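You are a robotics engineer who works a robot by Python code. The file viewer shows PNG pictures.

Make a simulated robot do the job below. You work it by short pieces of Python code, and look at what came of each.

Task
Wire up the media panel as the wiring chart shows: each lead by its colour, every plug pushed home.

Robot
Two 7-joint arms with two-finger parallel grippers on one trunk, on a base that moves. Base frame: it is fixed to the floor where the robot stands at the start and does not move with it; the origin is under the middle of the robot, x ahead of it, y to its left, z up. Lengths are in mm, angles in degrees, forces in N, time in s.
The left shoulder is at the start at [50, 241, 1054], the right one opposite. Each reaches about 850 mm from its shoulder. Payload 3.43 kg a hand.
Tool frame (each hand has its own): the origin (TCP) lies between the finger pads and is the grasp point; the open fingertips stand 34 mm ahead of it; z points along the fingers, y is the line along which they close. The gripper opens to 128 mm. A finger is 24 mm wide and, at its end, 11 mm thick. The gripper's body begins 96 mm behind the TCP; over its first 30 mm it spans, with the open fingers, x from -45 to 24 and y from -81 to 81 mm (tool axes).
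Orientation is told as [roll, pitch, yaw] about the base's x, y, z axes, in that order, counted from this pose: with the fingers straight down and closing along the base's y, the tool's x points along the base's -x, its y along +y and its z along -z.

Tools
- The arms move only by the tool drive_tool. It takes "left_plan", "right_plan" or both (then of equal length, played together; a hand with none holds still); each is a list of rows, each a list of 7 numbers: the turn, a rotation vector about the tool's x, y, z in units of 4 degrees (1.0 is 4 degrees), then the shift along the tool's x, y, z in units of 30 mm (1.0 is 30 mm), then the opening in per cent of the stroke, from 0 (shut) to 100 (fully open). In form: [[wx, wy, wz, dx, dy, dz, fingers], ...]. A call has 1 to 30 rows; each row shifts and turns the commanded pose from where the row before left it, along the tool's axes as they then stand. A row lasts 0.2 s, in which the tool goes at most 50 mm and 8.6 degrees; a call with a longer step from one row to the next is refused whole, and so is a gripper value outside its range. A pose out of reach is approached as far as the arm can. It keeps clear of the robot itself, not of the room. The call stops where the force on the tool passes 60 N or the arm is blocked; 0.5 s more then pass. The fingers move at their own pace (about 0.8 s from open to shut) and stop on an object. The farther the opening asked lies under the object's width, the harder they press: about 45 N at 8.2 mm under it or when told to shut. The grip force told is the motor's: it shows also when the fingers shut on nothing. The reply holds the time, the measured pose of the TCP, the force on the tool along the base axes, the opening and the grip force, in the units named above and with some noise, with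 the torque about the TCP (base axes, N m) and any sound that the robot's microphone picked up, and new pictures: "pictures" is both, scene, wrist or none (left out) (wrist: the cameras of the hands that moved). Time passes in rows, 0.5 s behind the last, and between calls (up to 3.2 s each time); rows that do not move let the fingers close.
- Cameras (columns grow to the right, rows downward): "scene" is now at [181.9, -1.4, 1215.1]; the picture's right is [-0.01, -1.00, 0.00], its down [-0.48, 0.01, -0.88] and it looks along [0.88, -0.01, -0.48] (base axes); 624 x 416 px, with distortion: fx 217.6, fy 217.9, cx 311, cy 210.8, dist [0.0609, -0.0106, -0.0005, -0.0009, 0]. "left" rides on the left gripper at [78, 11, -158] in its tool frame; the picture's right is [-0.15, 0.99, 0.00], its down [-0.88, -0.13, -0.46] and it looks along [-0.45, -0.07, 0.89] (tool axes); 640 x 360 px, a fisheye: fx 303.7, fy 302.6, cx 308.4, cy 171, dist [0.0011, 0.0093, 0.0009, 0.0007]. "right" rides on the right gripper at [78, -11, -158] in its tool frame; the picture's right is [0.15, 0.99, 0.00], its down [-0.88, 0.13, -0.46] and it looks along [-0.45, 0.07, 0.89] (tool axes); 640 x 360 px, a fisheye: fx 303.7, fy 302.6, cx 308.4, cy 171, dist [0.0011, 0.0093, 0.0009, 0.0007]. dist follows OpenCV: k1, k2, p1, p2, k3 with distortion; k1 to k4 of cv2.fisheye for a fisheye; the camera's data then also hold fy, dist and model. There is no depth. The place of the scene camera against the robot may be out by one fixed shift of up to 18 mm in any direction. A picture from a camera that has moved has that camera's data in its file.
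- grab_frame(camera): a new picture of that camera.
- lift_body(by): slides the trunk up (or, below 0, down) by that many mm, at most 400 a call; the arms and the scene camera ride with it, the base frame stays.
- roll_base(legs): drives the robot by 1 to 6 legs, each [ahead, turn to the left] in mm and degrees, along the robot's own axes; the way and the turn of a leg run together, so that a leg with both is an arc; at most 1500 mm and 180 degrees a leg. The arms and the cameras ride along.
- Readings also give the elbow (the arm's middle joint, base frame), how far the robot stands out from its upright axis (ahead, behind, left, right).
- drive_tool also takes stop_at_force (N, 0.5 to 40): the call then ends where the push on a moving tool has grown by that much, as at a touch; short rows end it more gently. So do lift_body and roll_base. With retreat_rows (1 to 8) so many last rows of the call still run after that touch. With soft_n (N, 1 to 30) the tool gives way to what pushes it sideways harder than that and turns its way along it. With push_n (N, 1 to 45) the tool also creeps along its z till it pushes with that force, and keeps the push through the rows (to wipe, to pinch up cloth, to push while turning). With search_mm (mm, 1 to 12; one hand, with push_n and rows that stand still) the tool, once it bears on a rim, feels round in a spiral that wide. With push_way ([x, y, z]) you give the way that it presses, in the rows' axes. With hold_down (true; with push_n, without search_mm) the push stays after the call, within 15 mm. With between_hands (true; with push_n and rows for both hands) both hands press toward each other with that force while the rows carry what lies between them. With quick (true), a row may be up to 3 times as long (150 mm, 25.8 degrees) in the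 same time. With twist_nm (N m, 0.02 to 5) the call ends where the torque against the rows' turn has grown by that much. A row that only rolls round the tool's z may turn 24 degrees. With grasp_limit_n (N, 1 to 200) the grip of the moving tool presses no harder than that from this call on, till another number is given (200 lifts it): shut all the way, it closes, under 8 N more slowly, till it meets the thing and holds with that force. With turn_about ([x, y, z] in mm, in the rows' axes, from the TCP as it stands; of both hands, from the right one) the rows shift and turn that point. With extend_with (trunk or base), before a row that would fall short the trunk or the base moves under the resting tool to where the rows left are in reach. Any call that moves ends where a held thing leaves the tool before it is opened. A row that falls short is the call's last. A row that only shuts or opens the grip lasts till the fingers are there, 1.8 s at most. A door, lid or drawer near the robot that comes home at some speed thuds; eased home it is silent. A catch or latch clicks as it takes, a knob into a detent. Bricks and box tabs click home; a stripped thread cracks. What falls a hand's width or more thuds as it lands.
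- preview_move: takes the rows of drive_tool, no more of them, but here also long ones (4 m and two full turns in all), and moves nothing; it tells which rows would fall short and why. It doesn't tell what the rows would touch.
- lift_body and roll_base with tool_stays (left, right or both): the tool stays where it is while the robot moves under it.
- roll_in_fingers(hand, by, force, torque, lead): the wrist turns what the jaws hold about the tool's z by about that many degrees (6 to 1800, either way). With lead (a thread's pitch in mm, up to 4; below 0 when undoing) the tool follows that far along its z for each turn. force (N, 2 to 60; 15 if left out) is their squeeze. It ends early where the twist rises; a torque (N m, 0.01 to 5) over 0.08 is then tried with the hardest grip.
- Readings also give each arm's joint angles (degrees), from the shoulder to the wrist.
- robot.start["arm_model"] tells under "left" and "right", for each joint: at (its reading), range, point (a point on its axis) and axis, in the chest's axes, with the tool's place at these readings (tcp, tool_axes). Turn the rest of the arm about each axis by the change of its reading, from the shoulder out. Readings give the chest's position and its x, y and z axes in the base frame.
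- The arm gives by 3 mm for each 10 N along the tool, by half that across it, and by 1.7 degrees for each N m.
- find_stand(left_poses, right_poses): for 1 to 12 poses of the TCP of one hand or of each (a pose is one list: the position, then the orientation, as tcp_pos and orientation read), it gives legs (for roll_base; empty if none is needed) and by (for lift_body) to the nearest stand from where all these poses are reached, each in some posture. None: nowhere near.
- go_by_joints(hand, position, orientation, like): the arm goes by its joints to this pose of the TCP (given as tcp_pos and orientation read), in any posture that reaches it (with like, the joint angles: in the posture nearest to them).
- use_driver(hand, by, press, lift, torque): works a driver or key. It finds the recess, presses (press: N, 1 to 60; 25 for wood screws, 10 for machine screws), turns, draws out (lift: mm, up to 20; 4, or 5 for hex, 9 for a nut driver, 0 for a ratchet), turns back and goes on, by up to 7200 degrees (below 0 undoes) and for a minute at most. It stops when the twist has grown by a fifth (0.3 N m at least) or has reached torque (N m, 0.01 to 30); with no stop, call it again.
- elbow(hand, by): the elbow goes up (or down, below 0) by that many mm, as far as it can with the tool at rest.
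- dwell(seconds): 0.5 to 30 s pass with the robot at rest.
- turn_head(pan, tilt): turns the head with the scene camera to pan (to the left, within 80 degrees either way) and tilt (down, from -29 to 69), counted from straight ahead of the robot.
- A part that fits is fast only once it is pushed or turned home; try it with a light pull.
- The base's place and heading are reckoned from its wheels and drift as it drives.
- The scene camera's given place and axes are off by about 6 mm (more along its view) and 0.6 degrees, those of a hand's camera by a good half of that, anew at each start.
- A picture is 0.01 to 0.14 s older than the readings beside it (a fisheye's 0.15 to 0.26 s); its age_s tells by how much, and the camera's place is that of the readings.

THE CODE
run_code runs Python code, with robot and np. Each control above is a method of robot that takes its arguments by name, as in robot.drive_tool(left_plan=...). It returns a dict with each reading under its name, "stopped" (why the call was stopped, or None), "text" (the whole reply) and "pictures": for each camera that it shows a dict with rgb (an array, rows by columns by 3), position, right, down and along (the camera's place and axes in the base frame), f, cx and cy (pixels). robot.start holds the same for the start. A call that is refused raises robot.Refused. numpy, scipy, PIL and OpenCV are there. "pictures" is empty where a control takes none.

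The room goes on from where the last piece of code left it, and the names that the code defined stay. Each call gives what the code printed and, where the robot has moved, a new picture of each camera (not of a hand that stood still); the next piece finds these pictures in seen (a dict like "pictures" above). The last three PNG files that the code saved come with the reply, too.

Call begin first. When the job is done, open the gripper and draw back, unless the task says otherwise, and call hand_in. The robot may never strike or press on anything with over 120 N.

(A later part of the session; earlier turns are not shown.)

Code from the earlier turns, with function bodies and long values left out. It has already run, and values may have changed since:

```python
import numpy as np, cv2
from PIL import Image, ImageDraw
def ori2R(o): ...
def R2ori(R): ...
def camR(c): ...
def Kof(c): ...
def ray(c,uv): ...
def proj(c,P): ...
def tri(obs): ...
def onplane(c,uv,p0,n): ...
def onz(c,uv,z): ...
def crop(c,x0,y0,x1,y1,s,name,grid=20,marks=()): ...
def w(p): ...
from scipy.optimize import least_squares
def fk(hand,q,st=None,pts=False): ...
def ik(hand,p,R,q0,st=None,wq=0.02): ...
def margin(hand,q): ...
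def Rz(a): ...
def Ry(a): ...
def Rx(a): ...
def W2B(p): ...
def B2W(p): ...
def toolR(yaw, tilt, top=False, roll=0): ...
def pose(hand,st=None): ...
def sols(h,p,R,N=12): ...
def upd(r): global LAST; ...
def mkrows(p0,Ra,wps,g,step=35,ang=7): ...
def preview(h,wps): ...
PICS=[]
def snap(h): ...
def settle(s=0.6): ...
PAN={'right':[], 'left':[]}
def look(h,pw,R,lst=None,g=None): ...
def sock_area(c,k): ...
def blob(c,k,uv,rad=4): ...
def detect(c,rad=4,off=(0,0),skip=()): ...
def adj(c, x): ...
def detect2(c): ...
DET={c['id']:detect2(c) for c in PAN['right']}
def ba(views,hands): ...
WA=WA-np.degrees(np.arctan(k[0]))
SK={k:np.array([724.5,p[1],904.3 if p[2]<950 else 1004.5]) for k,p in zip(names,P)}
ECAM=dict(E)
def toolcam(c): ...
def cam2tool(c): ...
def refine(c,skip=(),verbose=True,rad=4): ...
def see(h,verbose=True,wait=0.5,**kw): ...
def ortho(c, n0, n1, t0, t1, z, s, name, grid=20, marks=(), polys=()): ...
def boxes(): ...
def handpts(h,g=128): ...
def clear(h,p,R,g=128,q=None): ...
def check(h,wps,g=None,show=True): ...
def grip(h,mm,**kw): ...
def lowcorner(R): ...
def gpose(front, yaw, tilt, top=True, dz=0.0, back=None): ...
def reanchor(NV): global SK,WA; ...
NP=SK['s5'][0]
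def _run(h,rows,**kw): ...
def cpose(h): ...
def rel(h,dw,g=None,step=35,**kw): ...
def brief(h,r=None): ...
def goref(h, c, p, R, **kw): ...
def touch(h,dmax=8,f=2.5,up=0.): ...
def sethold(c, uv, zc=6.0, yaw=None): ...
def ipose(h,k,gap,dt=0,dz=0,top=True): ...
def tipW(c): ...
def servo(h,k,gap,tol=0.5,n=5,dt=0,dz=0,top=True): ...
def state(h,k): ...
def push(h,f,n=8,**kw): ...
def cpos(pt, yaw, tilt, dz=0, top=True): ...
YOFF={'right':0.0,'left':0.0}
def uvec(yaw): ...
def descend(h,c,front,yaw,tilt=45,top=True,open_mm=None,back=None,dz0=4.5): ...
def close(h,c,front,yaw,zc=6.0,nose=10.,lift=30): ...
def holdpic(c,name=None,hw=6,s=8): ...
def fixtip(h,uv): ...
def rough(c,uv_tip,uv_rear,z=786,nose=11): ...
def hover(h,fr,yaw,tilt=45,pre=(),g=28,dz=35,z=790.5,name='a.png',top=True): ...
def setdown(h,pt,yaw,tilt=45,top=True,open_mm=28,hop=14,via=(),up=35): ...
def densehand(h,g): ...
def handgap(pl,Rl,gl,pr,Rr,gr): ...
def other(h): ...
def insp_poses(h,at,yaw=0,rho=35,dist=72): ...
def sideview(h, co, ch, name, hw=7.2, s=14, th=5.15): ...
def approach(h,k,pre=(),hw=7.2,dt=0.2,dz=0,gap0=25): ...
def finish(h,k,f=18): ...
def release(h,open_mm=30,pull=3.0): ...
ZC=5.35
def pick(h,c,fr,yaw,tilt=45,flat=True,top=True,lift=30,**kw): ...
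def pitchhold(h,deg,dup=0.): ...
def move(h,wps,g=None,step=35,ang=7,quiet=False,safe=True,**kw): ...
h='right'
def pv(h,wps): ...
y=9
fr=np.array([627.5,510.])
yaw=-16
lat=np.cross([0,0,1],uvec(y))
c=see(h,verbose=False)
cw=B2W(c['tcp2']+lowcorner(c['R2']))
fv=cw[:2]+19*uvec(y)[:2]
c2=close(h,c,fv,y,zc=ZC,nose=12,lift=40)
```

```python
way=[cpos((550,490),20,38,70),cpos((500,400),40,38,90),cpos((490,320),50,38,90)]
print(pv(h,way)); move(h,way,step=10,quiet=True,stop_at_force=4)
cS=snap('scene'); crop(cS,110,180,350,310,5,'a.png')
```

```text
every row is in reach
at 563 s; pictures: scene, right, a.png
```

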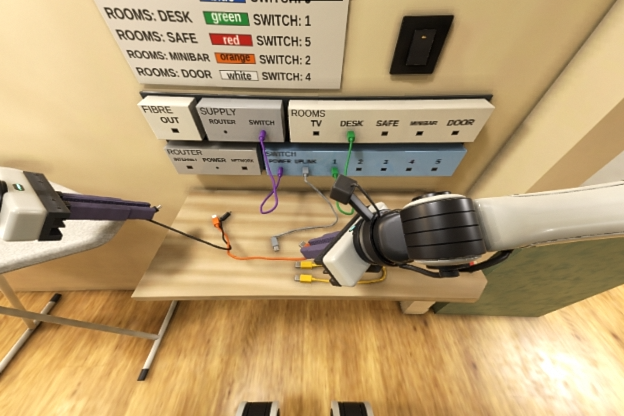

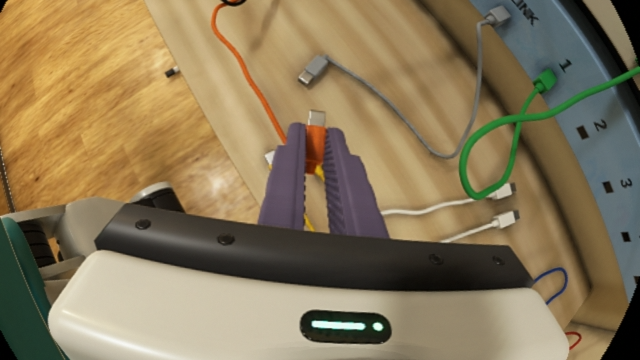

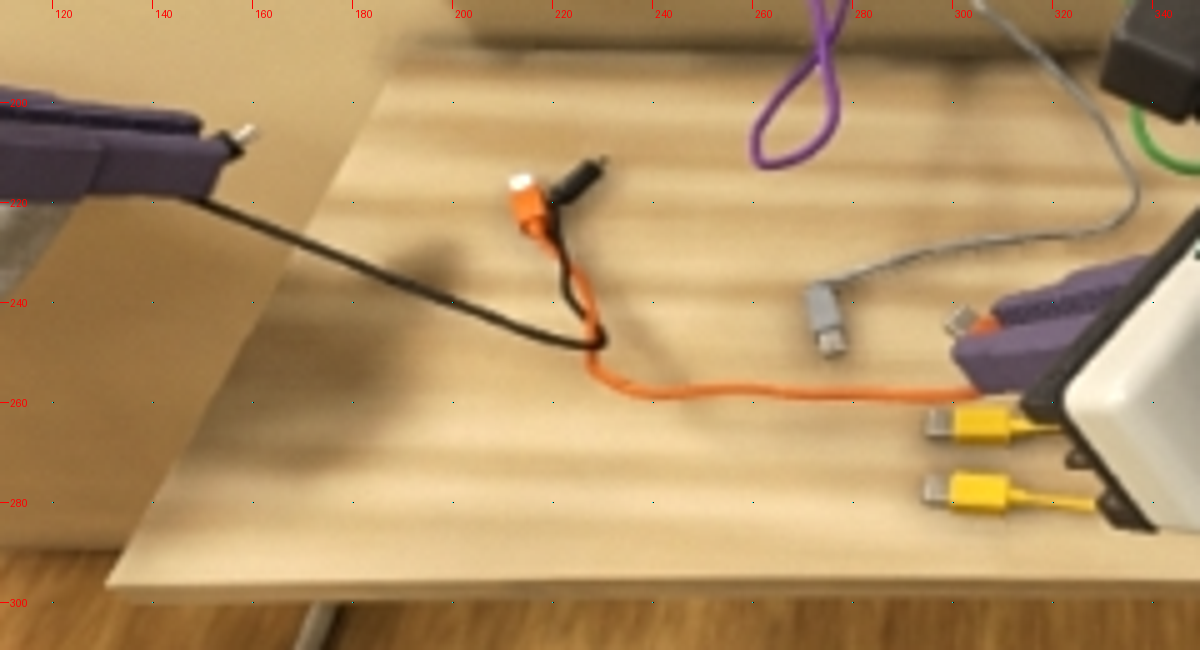

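```python
way=[cpos((495,210),62,38,90)]
print(pv(h,way)); move(h,way,step=8,stop_at_force=3); brief('left')
cS=snap('scene'); crop(cS,130,180,370,310,5,'a.png')
```

```text
every row is in reach
right W[491.2 197.7 901.9] F[ 0.3 -0.2  1.2] w13.6 g44.9 q[  96   69 -105  134  -97   44    3] elb[ 278. -190. 1132.]
   err 3.6 mm 0.4 deg
left W[549.4 668.9 934.8] F[-0.3 -1.3 -1.6] w11.3 g45.1 q[ 100   95 -104  120  -77   44  -23] elb[ 140.  883. 1118.]
at 568 s; pictures: scene, right, a.png
```

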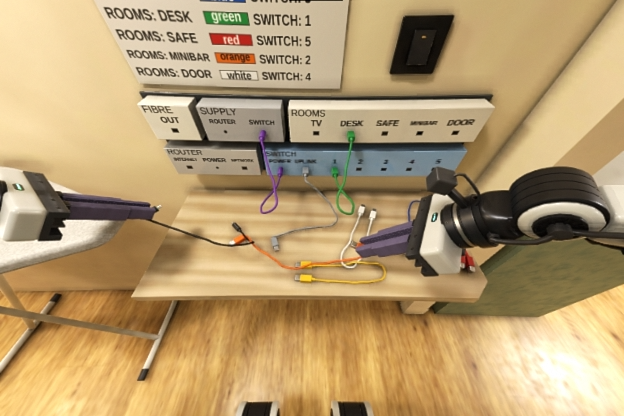

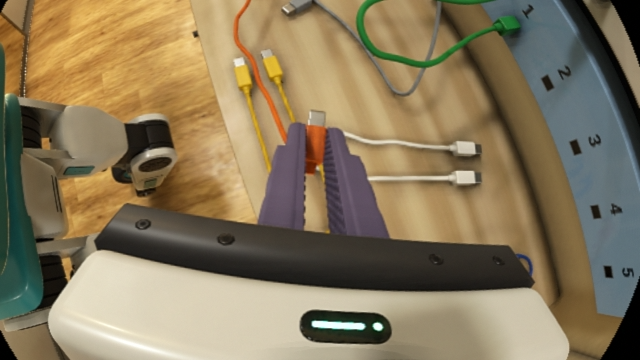

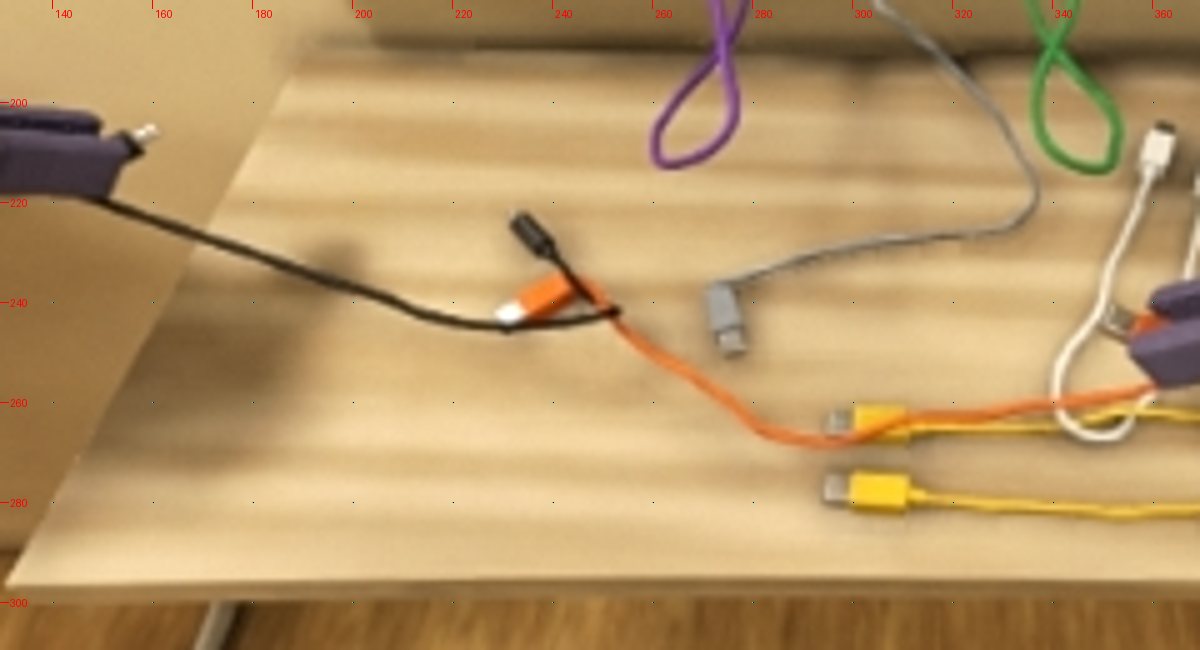

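```python
rel('left',(0,60,0),step=6,stop_at_force=3); brief('left')
cS=snap('scene'); I1=crop(cS,130,190,330,290,5,None)
rel('right',(0,-50,0),step=6,stop_at_force=3); brief('right')
cS=snap('scene'); I2=crop(cS,130,190,330,290,5,None)
Image.fromarray(np.vstack([I1,I2])).save('a.png')
```

```text
left W[549.  729.6 934.9] F[ 0.4 -1.  -0.5] w11.3 g45.4 q[  99   98 -102  110  -66   49  -38] elb[ 128.  879. 1115.]
right W[489.7 147.3 902.7] F[ 0.5  0.3 -0.2] w13.6 g45.1 q[  95   79 -104  132  -87   45  -12] elb[ 233. -211. 1128.]
at 573 s; pictures: scene, right, left, a.png
```

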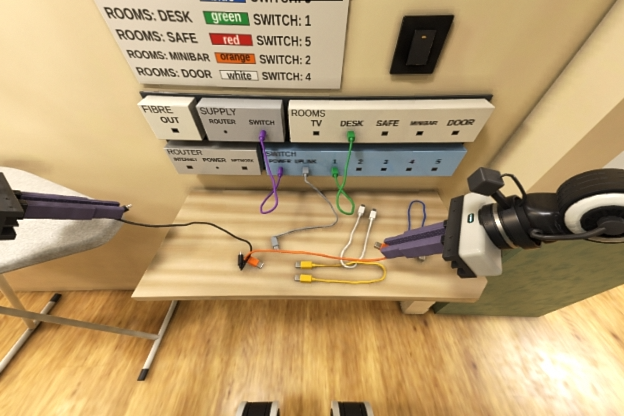

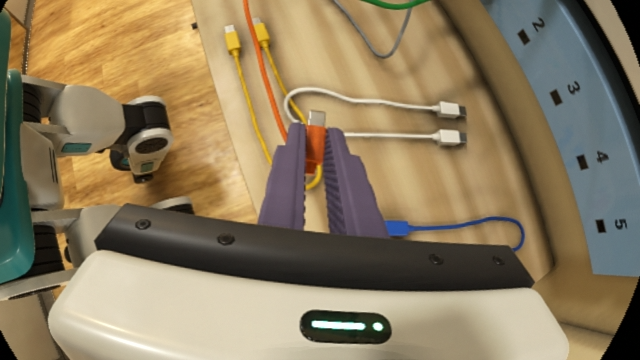

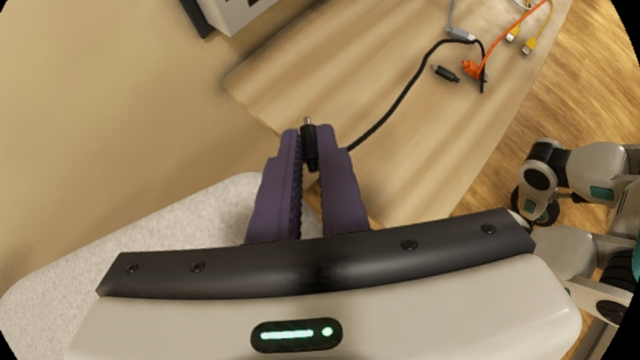

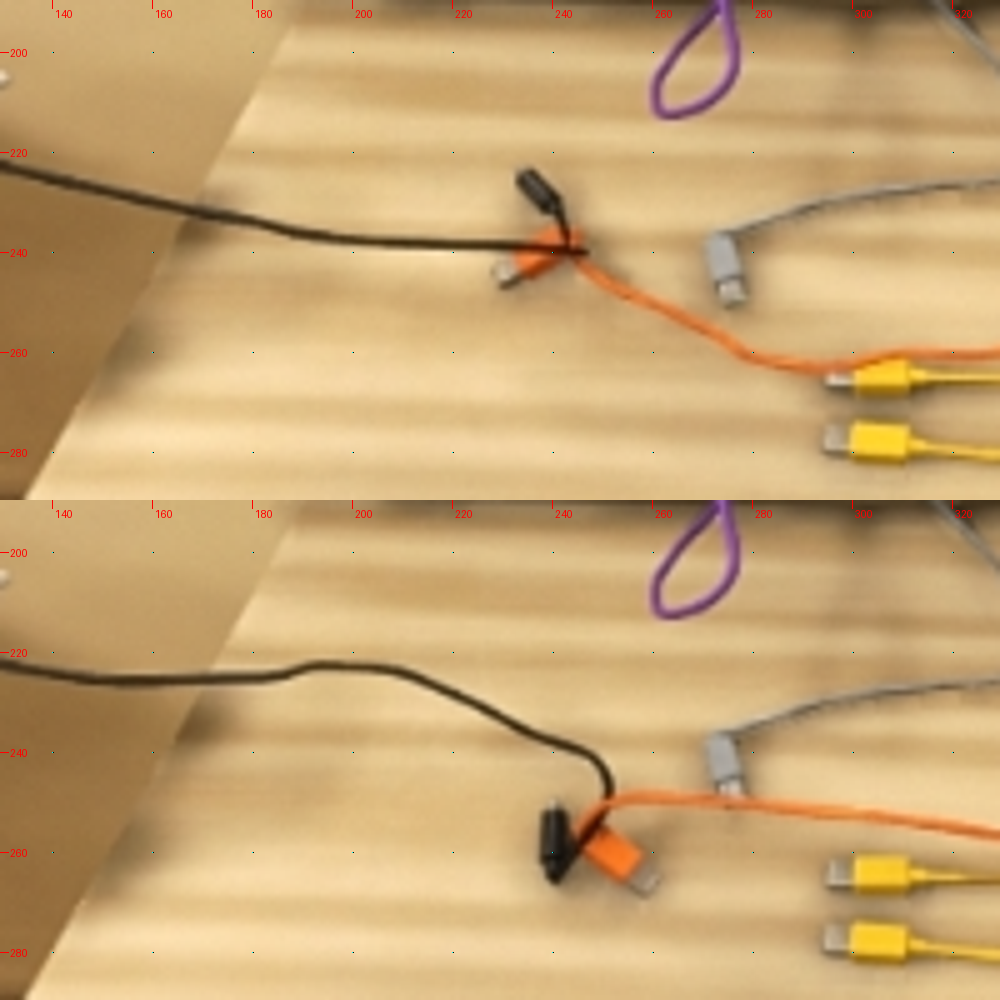

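```python
rel('right',(0,-70,25),step=6,stop_at_force=3); brief('right'); settle(1)
cS=snap('scene'); I1=crop(cS,160,200,360,300,5,None)
cL=see('left',verbose=False); I2=crop(cL,370,0,570,100,5,None)
Image.fromarray(np.vstack([I1,I2])).save('a.png')
```

```text
right W[490.2  77.8 928.7] F[ 0.4  1.1 -1.2] w13.6 g45.3 q[ 97  90 -99 127 -73  54 -31] elb[ 174. -222. 1125.]
at 579 s; pictures: scene, right, a.png
```

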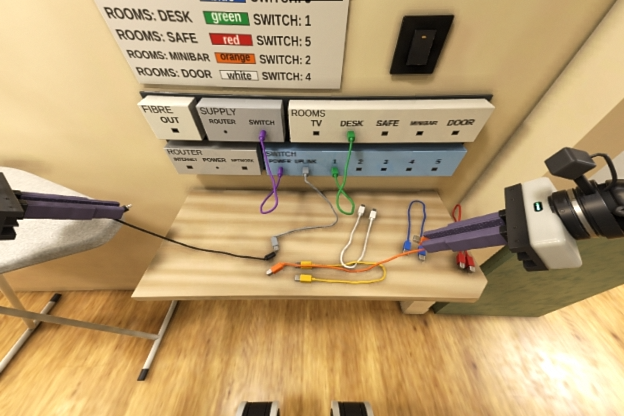

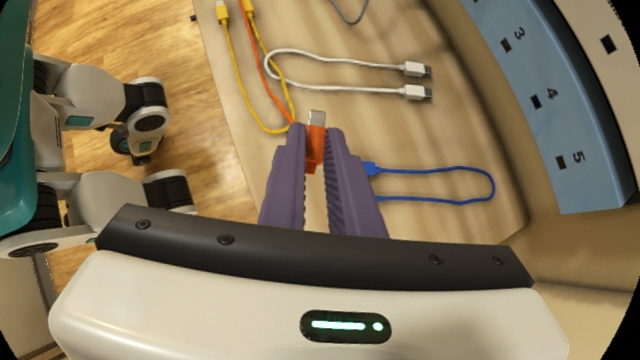

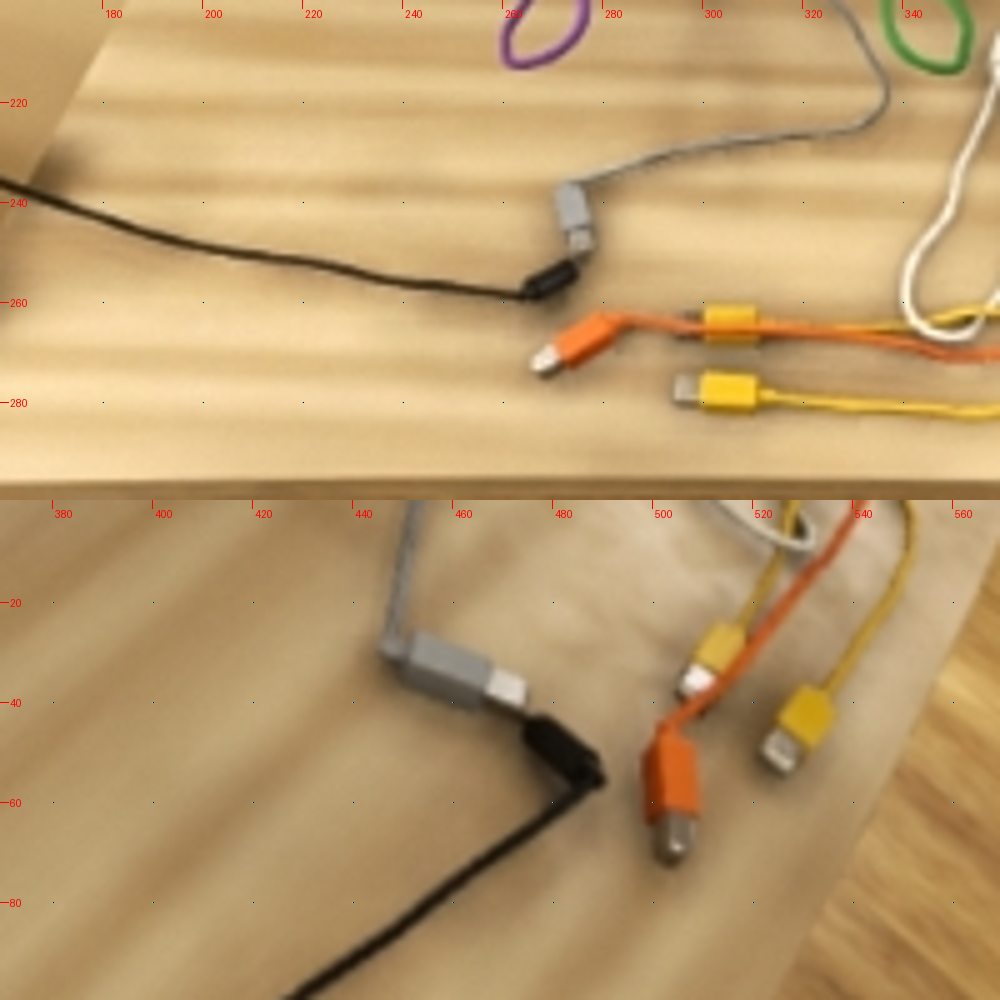

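```python
h='left'
way=[cpos((560,730),-35,45,220),cpos((560,680),-25,45,300)]
print(pv(h,way)); move(h,way,step=10,quiet=True); settle(1)
cS=snap('scene'); crop(cS,60,60,330,310,3.5,'a.png')
```

```text
every row is in reach
at 585 s; pictures: scene, left, a.png
```

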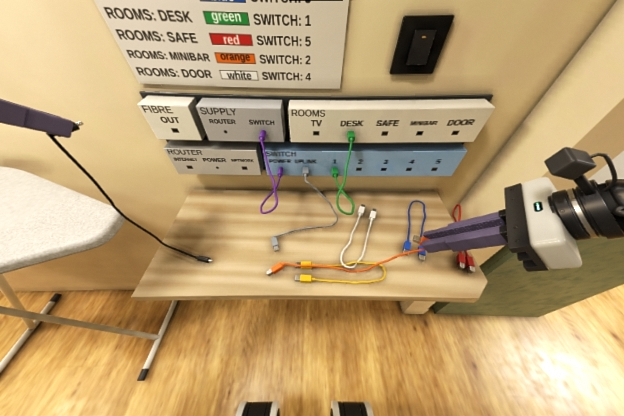

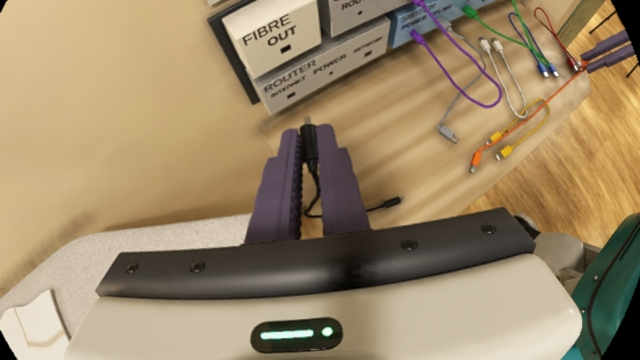

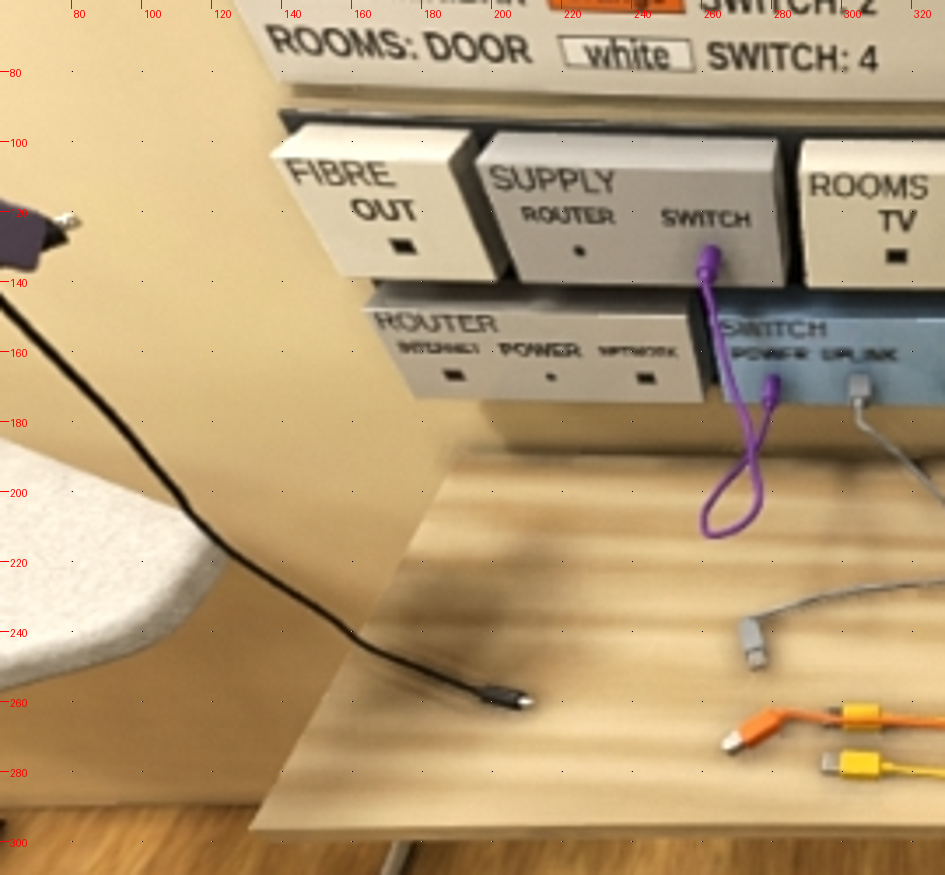

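```python
d=approach(h,'rpower',pre=[(W2B((590,620,1060)),toolR(-5,45,True)),(W2B((620,570,960)),toolR(0,45,True))],hw=6,dt=0)
```

```text
check [(39.0, ('panel', 'finger')), (79.5, ('wall', 'finger')), (111.5, ('panel', 'cam')), (118.6, ('shelf', 'finger'))] ikerr 0.0 margin 14 q [  88.   57.  -93.  120. -136.   69.   72.]
servo 5 err [22.03  0.02 -1.07] yaw -0.2 pitch 0.2 roll -0.3
servo 3 err [-0.49 -1.23 -0.3 ] yaw 0.2 pitch -0.0 roll 0.2
servo 4 err [-0.39 -0.39  0.92] yaw 0.2 pitch -0.1 roll 0.1
servo 4 err [-0.41  0.66 -0.24] yaw 0.2 pitch -0.0 roll 0.2
servo 4 err [-0.35 -0.22 -0.23] yaw 0.2 pitch -0.1 roll 0.2
left W[683.  564.5 930.2] F[-0.6  0.1  0. ] w11.3 g44.9 q[  92   54  -98  113 -134   64   72] elb[ 350.  811. 1133.] | stopped in row 16 (left hand): the force on the tool changed by as much as was asked; the commanded pose now lies on the row's line, as far along as the tool got
nose - socket [ 4.8  -0.25 -0.25] 4 F [-0.11 -0.98 -0.3 ]
at 598 s; pictures: scene, left, a.png
```

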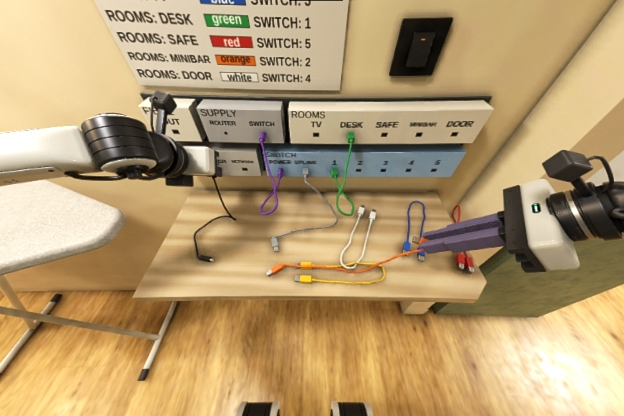

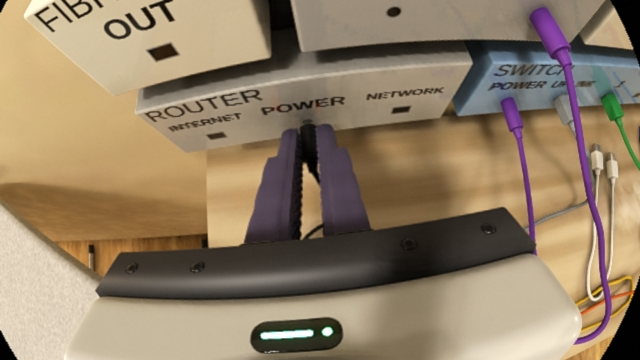

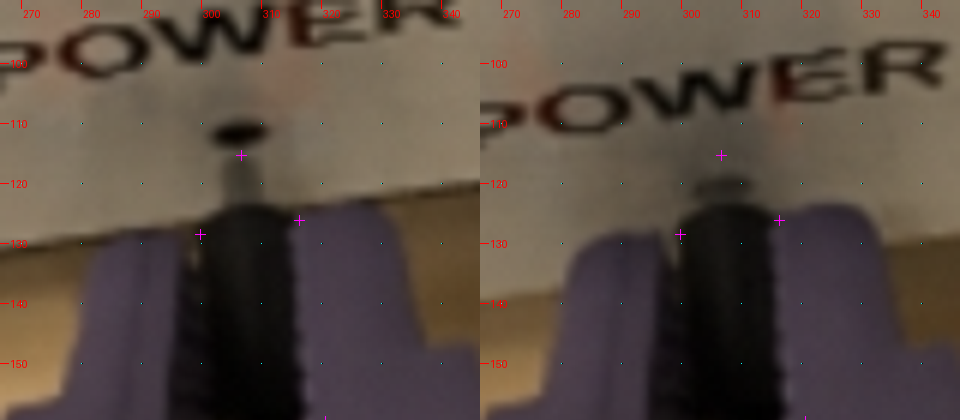

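```python
finish(h,'rpower',f=16)
move(h,[(W2B((540,560,990)),toolR(0,40,True)),(W2B((500,510,900)),toolR(0,20,True))],g=100,quiet=True)
c=see(h); ortho(c,440,680,350,660,786,3.3,'b.png')
```

```text
left W[688.7 564.6 931.3] F[-15.9  -0.2   1.7] w11.3 g44.4 q[  92   53  -98  111 -132   64   70] elb[ 353.  811. 1131.] | heard: snap
nose - socket [10.12 -0.27 -0.4 ] 3 F [-17.16  -0.78   2.2 ]
pull [ 4.76 -2.8  -1.2 ] moved [-0.86 -0.59 -0.9 ] []
re-push [-11.06  -1.17   1.3 ]
left W[689.3 565.9 931.5] F[0.  0.  0.4] w30.4 g0.3 q[  92   54  -97  112 -133   64   71] elb[ 349.  812. 1130.]
pic 169 sockets [] res 0.00 x [0. 0. 0. 0. 0. 0.] tcpW [503.26 508.58 899.05] read [505.58 507.74 899.9 ]
at 610 s; pictures: scene, left, a.png, b.png
```

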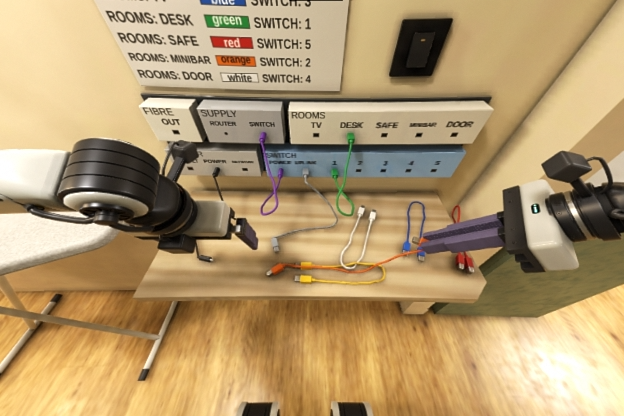

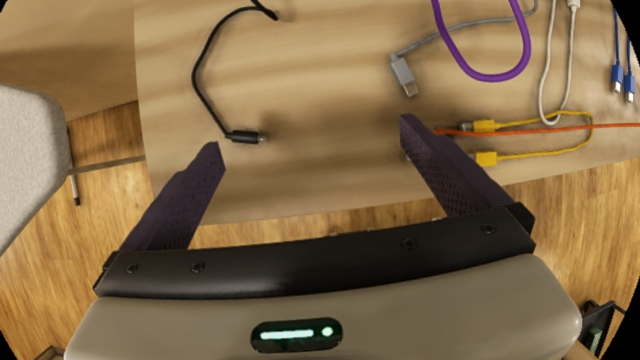

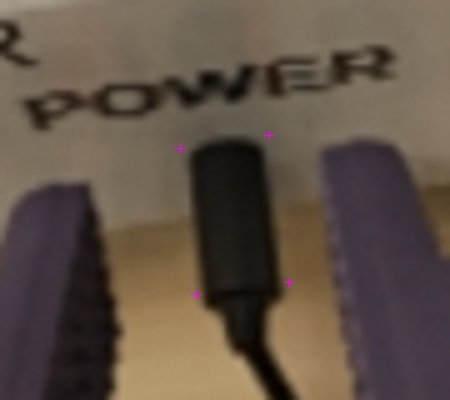

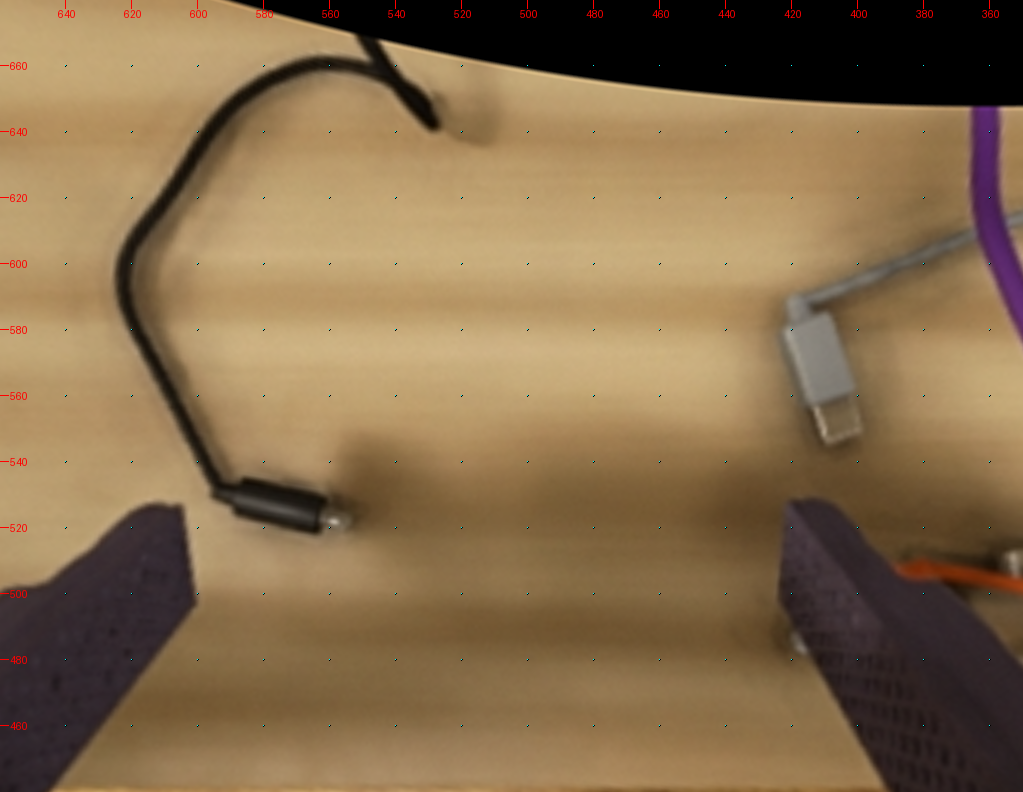

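```python
h='left'
ctr=np.array([571,411.]); y=17
way=[(W2B((490,440,880)),toolR(10,30,True)),cpos(ctr-[25,8],y,30,35),cpos(ctr,y,30,25)]
rot=[cpos((530,480),y,30,20),cpos((525,490),-70,30,20),cpos((525,490),-150,30,20),cpos((525,490),-165,30,20)]
check(h,way+rot,g=20); print(pv(h,way+rot))
move(h,way,g=26/1.28,step=15,quiet=True)
c=see(h); ortho(c,535,605,376,446,794.5,9,'a.png',grid=10,marks=[ctr])
```

```text
check [(20.0, ('shelf', 'finger')), (24.1, ('panel', 'wrist')), (34.2, ('panel', 'arm')), (54.6, ('panel', 'body'))] ikerr 0.0 margin 10 q [  87.   31. -102.   76.  -63.   92. -123.]
every row is in reach
pic 170 sockets [] res 0.00 x [0. 0. 0. 0. 0. 0.] tcpW [564.66 411.48 836.94] read [566.48 408.75 838.7 ]
at 613 s; pictures: scene, left, a.png
```

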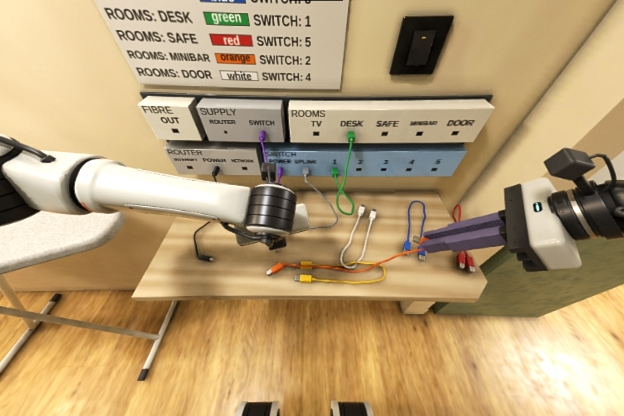

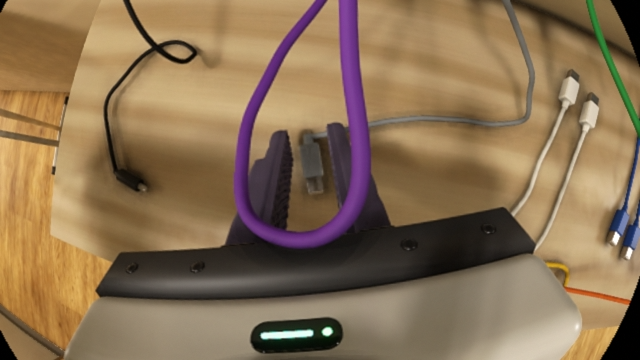

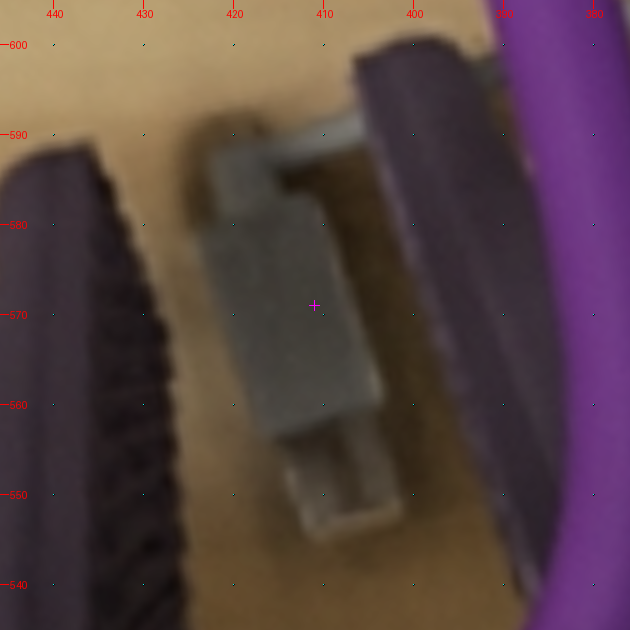

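```python
c=descend(h,c,(567,412.5),17,30,back=0)
grip(h,0); brief(h)
rel(h,(0,0,14),step=7)
move(h,[cpos((515,430),17,30,16),cpos((505,480),0,30,20),cpos((510,490),-70,30,20)],step=10,quiet=True)
cS=snap('scene'); I1=crop(cS,170,160,370,300,4,None)
move(h,[cpos((545,490),-140,30,20),cpos((560,490),-165,30,16)],step=10,ang=5)
cS=snap('scene'); I2=crop(cS,170,160,370,300,4,None)
Image.fromarray(np.vstack([I1,I2])).save('a.png')
```

```text
touch True corner [567.62 410.17 779.52] F [ 0.21 -0.67 -0.7 ]
corner [566.02 409.98 778.2 ] front ahead 1.7 left 2.1 0
left W[559.2 408.2 815.3] F[-0.  -0.5  0.6] w13.4 g44.5 q[  83   21 -104  112 -130   88  113] elb[ 442.  668. 1089.]
Traceback (most recent call last):
  File "code95", line 7, in <module>
    move(h,[cpos((545,490),-140,30,20),cpos((560,490),-165,30,16)],step=10,ang=5)
    ~~~~^^^^^^^^^^^^^^^^^^^^^^^^^^^^^^^^^^^^^^^^^^^^^^^^^^^^^^^^^^^^^^^^^^^^^^^^^
  File "code79", line 7, in move
    if bad: raise RuntimeError('clearance '+str(bad))
            ^^^^^^^^^^^^^^^^^^^^^^^^^^^^^^^^^^^^^^^^^
RuntimeError: clearance [(-10.9, ('panel', 'wrist')), (-0.8, ('panel', 'arm'))]
at 625 s; pictures: scene, left
```

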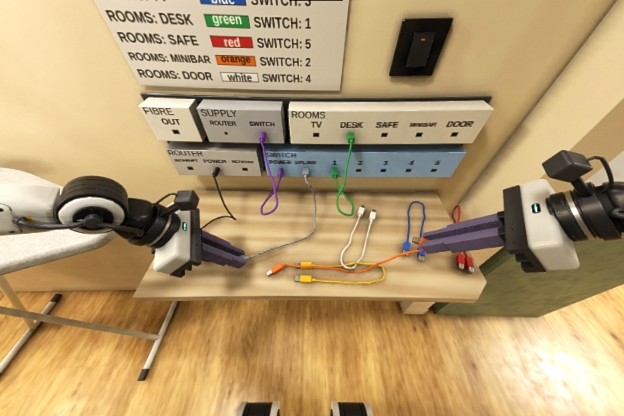

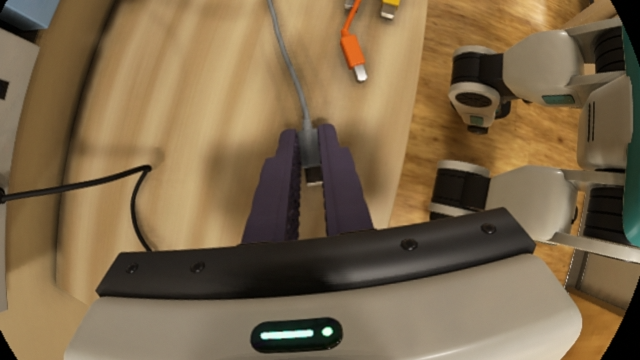

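```python
way=[cpos((525,490),-130,30,20),cpos((535,490),-160,28,16)]
check(h,way,g=22)
setdown(h,(535,490),-160,28,via=way[:1],open_mm=28,up=40)
move(h,[(W2B((510,510,890)),toolR(-90,20,True)),(W2B((510,500,890)),toolR(0,25,True))],g=60,quiet=True)
c=see(h); ortho(c,480,620,420,600,790.5,5,'a.png',grid=10)
```

```text
check [(16.0, ('shelf', 'finger')), (25.3, ('panel', 'wrist')), (35.4, ('panel', 'arm')), (51.2, ('panel', 'body'))] ikerr 0.0 margin 28 q [  91.   31. -108.   76.  -60.   87. -120.]
touch True corner [534.57 489.   781.25] F [ 0.34 -0.42 -0.1 ]
pic 174 sockets [] res 0.00 x [0. 0. 0. 0. 0. 0.] tcpW [509.35 500.95 888.37] read [509.96 501.46 889.4 ]
at 640 s; pictures: scene, left, a.png
```

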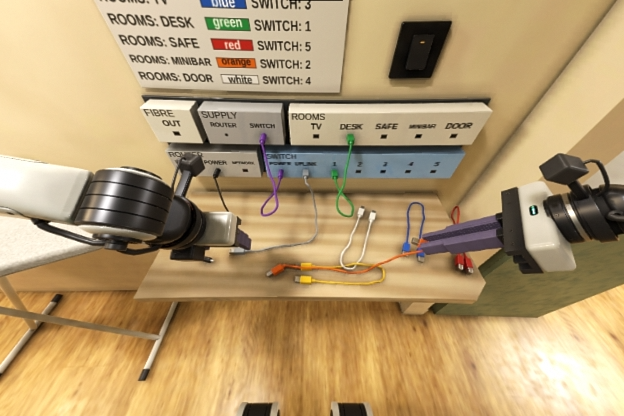

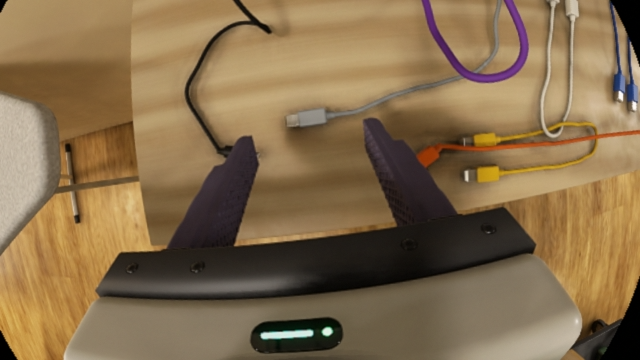

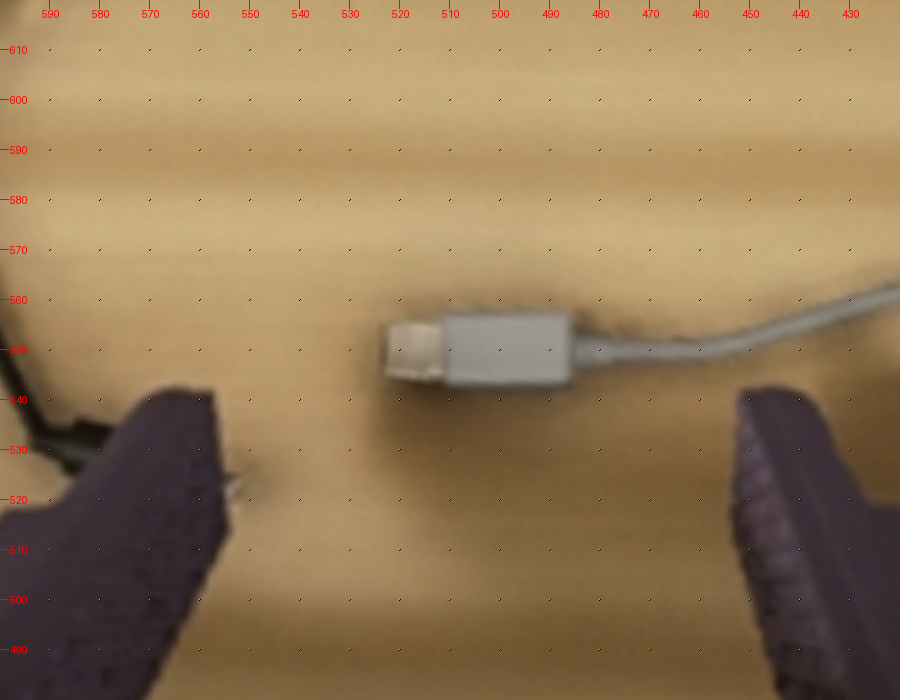

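```python
fr=np.array([550,511.]); yaw=91
def vfront(fr,yaw,y,b=17): return np.array(fr)-b*uvec(yaw)[:2]+b*uvec(y)[:2]
for y,tl in ((70,42),(70,38),(75,38),(65,42)):
    fv=vfront(fr,yaw,y)
    way=[(W2B((480,490,890)),toolR(y,tl,True)),gpose(fv-[45,0],y,tl,True,30),gpose(fv,y,tl,True,30),gpose(fv,y,tl,True,0)]
    check(h,way,g=26); print(y,tl,pv(h,way)[:200])
```

```text
check [(0.0, ('shelf', 'finger')), (74.5, ('shelf', 'body')), (119.8, ('panel', 'body')), (122.8, ('shelf', 'wrist'))] ikerr 0.0 margin 2 q [  94.    6. -121.   95. -104.   99.  161.]
70 42 every row is in reach
check [(0.0, ('shelf', 'finger')), (82.1, ('shelf', 'body')), (117.3, ('panel', 'body')), (131.8, ('shelf', 'wrist'))] ikerr 0.0 margin 3 q [  95.    9. -120.   97. -103.   96.  160.]
70 38 every row is in reach
check [(0.0, ('shelf', 'finger')), (82.1, ('shelf', 'body')), (110.5, ('panel', 'body')), (131.8, ('shelf', 'wrist'))] ikerr 0.0 margin 1 q [  94.    8. -119.   93. -100.   97.  161.]
75 38 every row is in reach
check [(0.0, ('shelf', 'finger')), (74.5, ('shelf', 'body')), (122.8, ('shelf', 'wrist')), (127.7, ('panel', 'body'))] ikerr 0.0 margin 4 q [  94.    7. -121.   99. -107.   99.  159.]
65 42 every row is in reach
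at 640 s; pictures: scene
```

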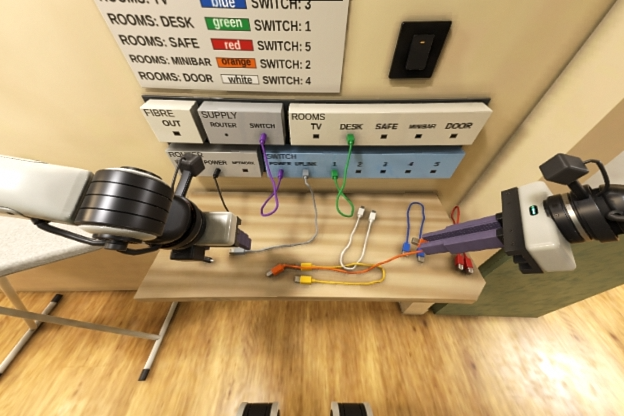

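```python
y=72; tl=42; fv=vfront(fr,yaw,y)
c=hover(h,fv,y,tl,g=32,dz=28,pre=[(W2B((480,490,890)),toolR(y,tl,True)),gpose(fv-[45,0],y,tl,True,28)])
```

```text
check [(28.0, ('shelf', 'finger')), (102.5, ('shelf', 'body')), (116.8, ('panel', 'body')), (150.8, ('shelf', 'wrist'))] ikerr 0.0 margin 1 q [  97.    6. -118.   96. -100.  101.  161.]
pic 175 sockets [] res 0.00 x [0. 0. 0. 0. 0. 0.] tcpW [544.24 478.92 840.25] read [544.57 477.75 841.5 ]
at 644 s; pictures: scene, left, a.png
```

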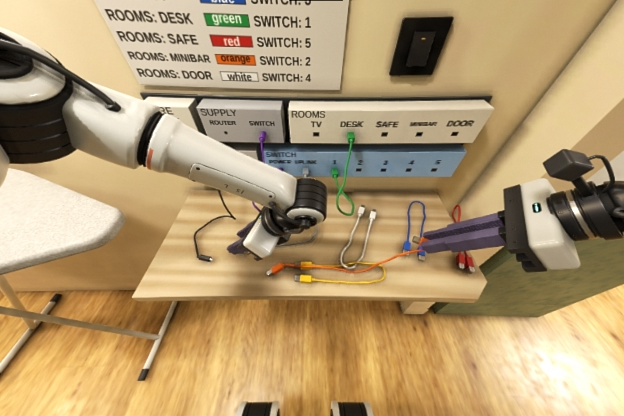

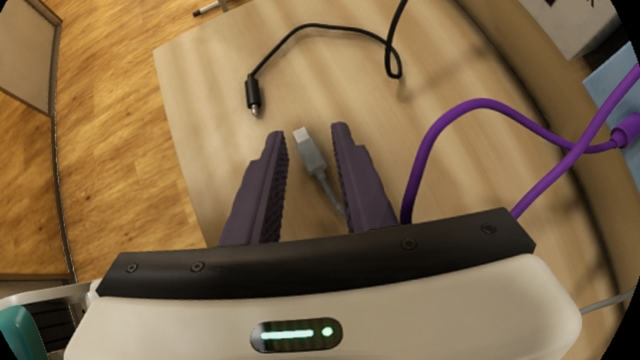

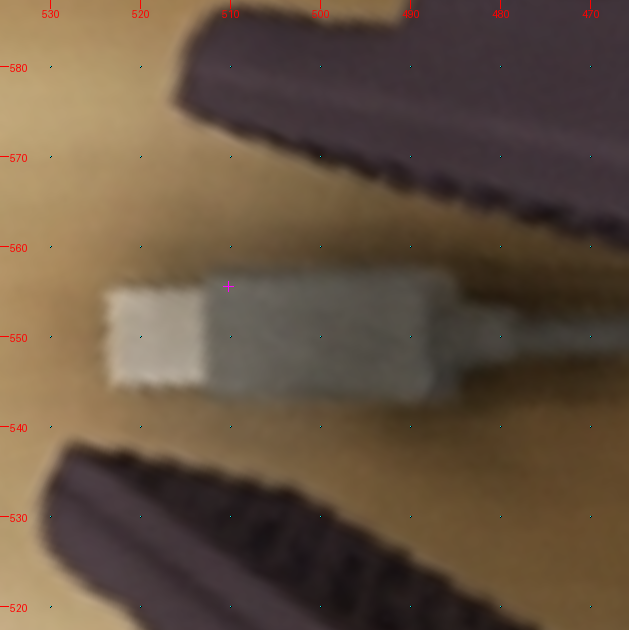

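```python
YOFF['left']=0.4
fv=vfront((550,512.7),90.5,y)
c2=pick(h,c,fv,y,tl,lift=25)
```

```text
touch True corner [550.06 492.72 780.28] F [-0.35  0.1  -0.3 ]
corner [549.28 493.52 779.03] front ahead 19.3 left -0.2 0
left W[545.5 479.6 813.8] F[0.1 0.3 1.1] w13.9 g45.1 q[  98    3 -126   94  -97   94  162] elb[ 458.  574. 1162.]
width 13.9 F [-0.37  0.83  0.3 ]
at 651 s; pictures: scene, left, a.png
```

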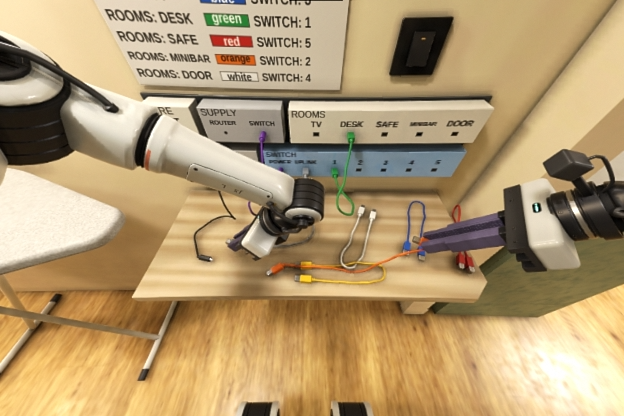

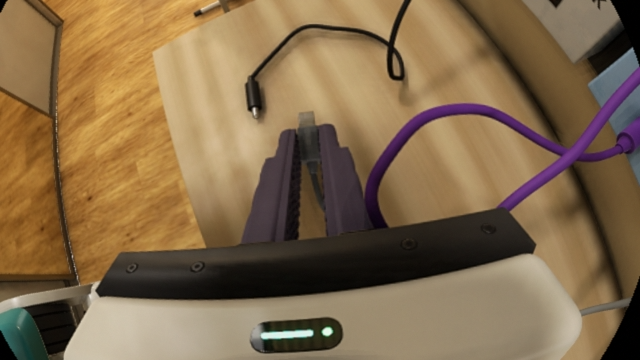

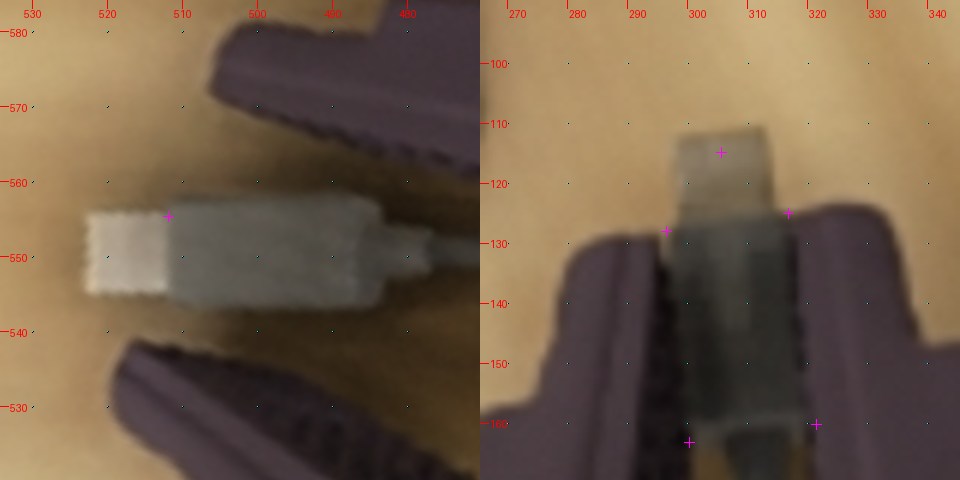

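```python
def pnp_free(c,d):
    c1=adj(c,ECAM[c['hand']]); Pb=np.array([W2B(SK[k]) for k in d]); U=np.array(list(d.values()))
    s=least_squares(lambda x:np.r_[(proj(adj(c1,x),Pb)-U).ravel()/0.1,x[:3]/8,x[3:]/0.8],np.zeros(6),loss='soft_l1',f_scale=2)
    return adj(c1,s.x)
TV=[pnp_free(c,DET[c['id']]) for c in PAN['right']+PAN['left'] if len(DET[c['id']])>=10]
PS=2.0
def patch(c,P,hw,hh):
    t=P[1]-np.arange(-hw*PS,hw*PS+1)/PS; z=P[2]-np.arange(-hh*PS,hh*PS+1)/PS; T,Z=np.meshgrid(t,z)
    uv=proj(c,np.stack([np.full_like(T,P[0]),T,Z],-1).reshape(-1,3)@Rz(WA).T).reshape(T.shape+(2,)).astype(np.float32)
    if uv[...,0].min()<2 or uv[...,0].max()>637 or uv[...,1].min()<2 or uv[...,1].max()>300: return None,0
    if 'gray' not in c: c['gray']=c['rgb'].astype(np.float32).mean(2)
    res=min(np.linalg.norm(uv[0,0]-uv[0,-1])/(2*hw),np.linalg.norm(uv[0,0]-uv[-1,0])/(2*hh))
    return cv2.remap(c['gray'],uv[...,0],uv[...,1],cv2.INTER_CUBIC),res
LM={}
cands={'L'+k:(v+[0,0,21],(22,11) if k not in ('s1','s2','s3','s4','s5','tv','out') else (14,11)) for k,v in SK.items()}
for nm,(t,z) in dict(rooms=(325,1046),supply=(527,1046),fibre=(640,1046),router=(642,946),switch=(395,946)).items(): cands['T'+nm]=(np.array([NP,t,z],float),(26,8))
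for k,(P_,(hw,hh)) in cands.items():
    ps=[patch(c,P_,hw,hh) for c in TV]; ps=[(p,r) for p,r in ps if p is not None and r>0.55]
    if len(ps)<2: print('skip',k); continue
    M=np.array([[cv2.matchTemplate(a[0],b[0],cv2.TM_CCOEFF_NORMED)[0,0] for b in ps] for a in ps])
    i=np.argmax((M>0.88).sum(1)+0.5*np.array([r for p,r in ps])); good=[ps[j] for j in range(len(ps)) if M[i,j]>0.88]
    T_=sum((p-p.mean())/p.std()*r**2 for p,r in good); LM[k]=(P_,hw,hh,(T_/T_.std()).astype(np.float32))
print(len(LM))
sheet=Image.new('L',(900,220),128)
for i,(k,v) in enumerate(LM.items()): sheet.paste(Image.fromarray(np.clip(v[3]*50+160,0,255).astype(np.uint8)),(110*(i%8),55*(i//8)))
sheet.save('a.png')
def lmatch(c,rad=4):
    out={}
    for k,(P_,hw,hh,T_) in LM.items():
        if (W2B(P_)-c['position'])@c['along']<30: continue
        p,res=patch(c,P_,hw+rad,hh+rad)
        if p is None or res<0.42: continue
        Tb=cv2.GaussianBlur(T_,(0,0),0.6) if res<0.7 else T_
        m=cv2.matchTemplate(p,Tb,cv2.TM_CCOEFF_NORMED); j,i=np.unravel_index(m.argmax(),m.shape)
        if m[j,i]<0.85 or i in (0,m.shape[1]-1) or j in (0,m.shape[0]-1): continue
        di=(m[j,i-1]-m[j,i+1])/(2*(m[j,i-1]-2*m[j,i]+m[j,i+1])); dj=(m[j-1,i]-m[j+1,i])/(2*(m[j-1,i]-2*m[j,i]+m[j+1,i]))
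        out[k]=proj(c,W2B(P_+[0,rad-(i+di)/PS,rad-(j+dj)/PS]))
    return out
for i in (45,70,86,130,163):
    c=PICS[i]; c=c.get('ref')
    if c is None: continue
    d=lmatch(c); e=np.array([d[k]-proj(c,W2B(LM[k][0])) for k in d]); print(i,len(c['det']),len(d),e.mean(0) if len(d) else '',e.std(0) if len(d) else '')
```

```text
23
45 13 11 [ 0.06 -0.22] [0.26 0.04]
70 14 8 [ 0.03 -0.33] [0.19 0.03]
86 10 10 [ 0.1  -0.19] [0.25 0.05]
130 10 10 [ 0.17 -0.19] [0.2  0.04]
163 4 6 [-0.19 -0.2 ] [0.11 0.09]
at 651 s; pictures: a.png
```

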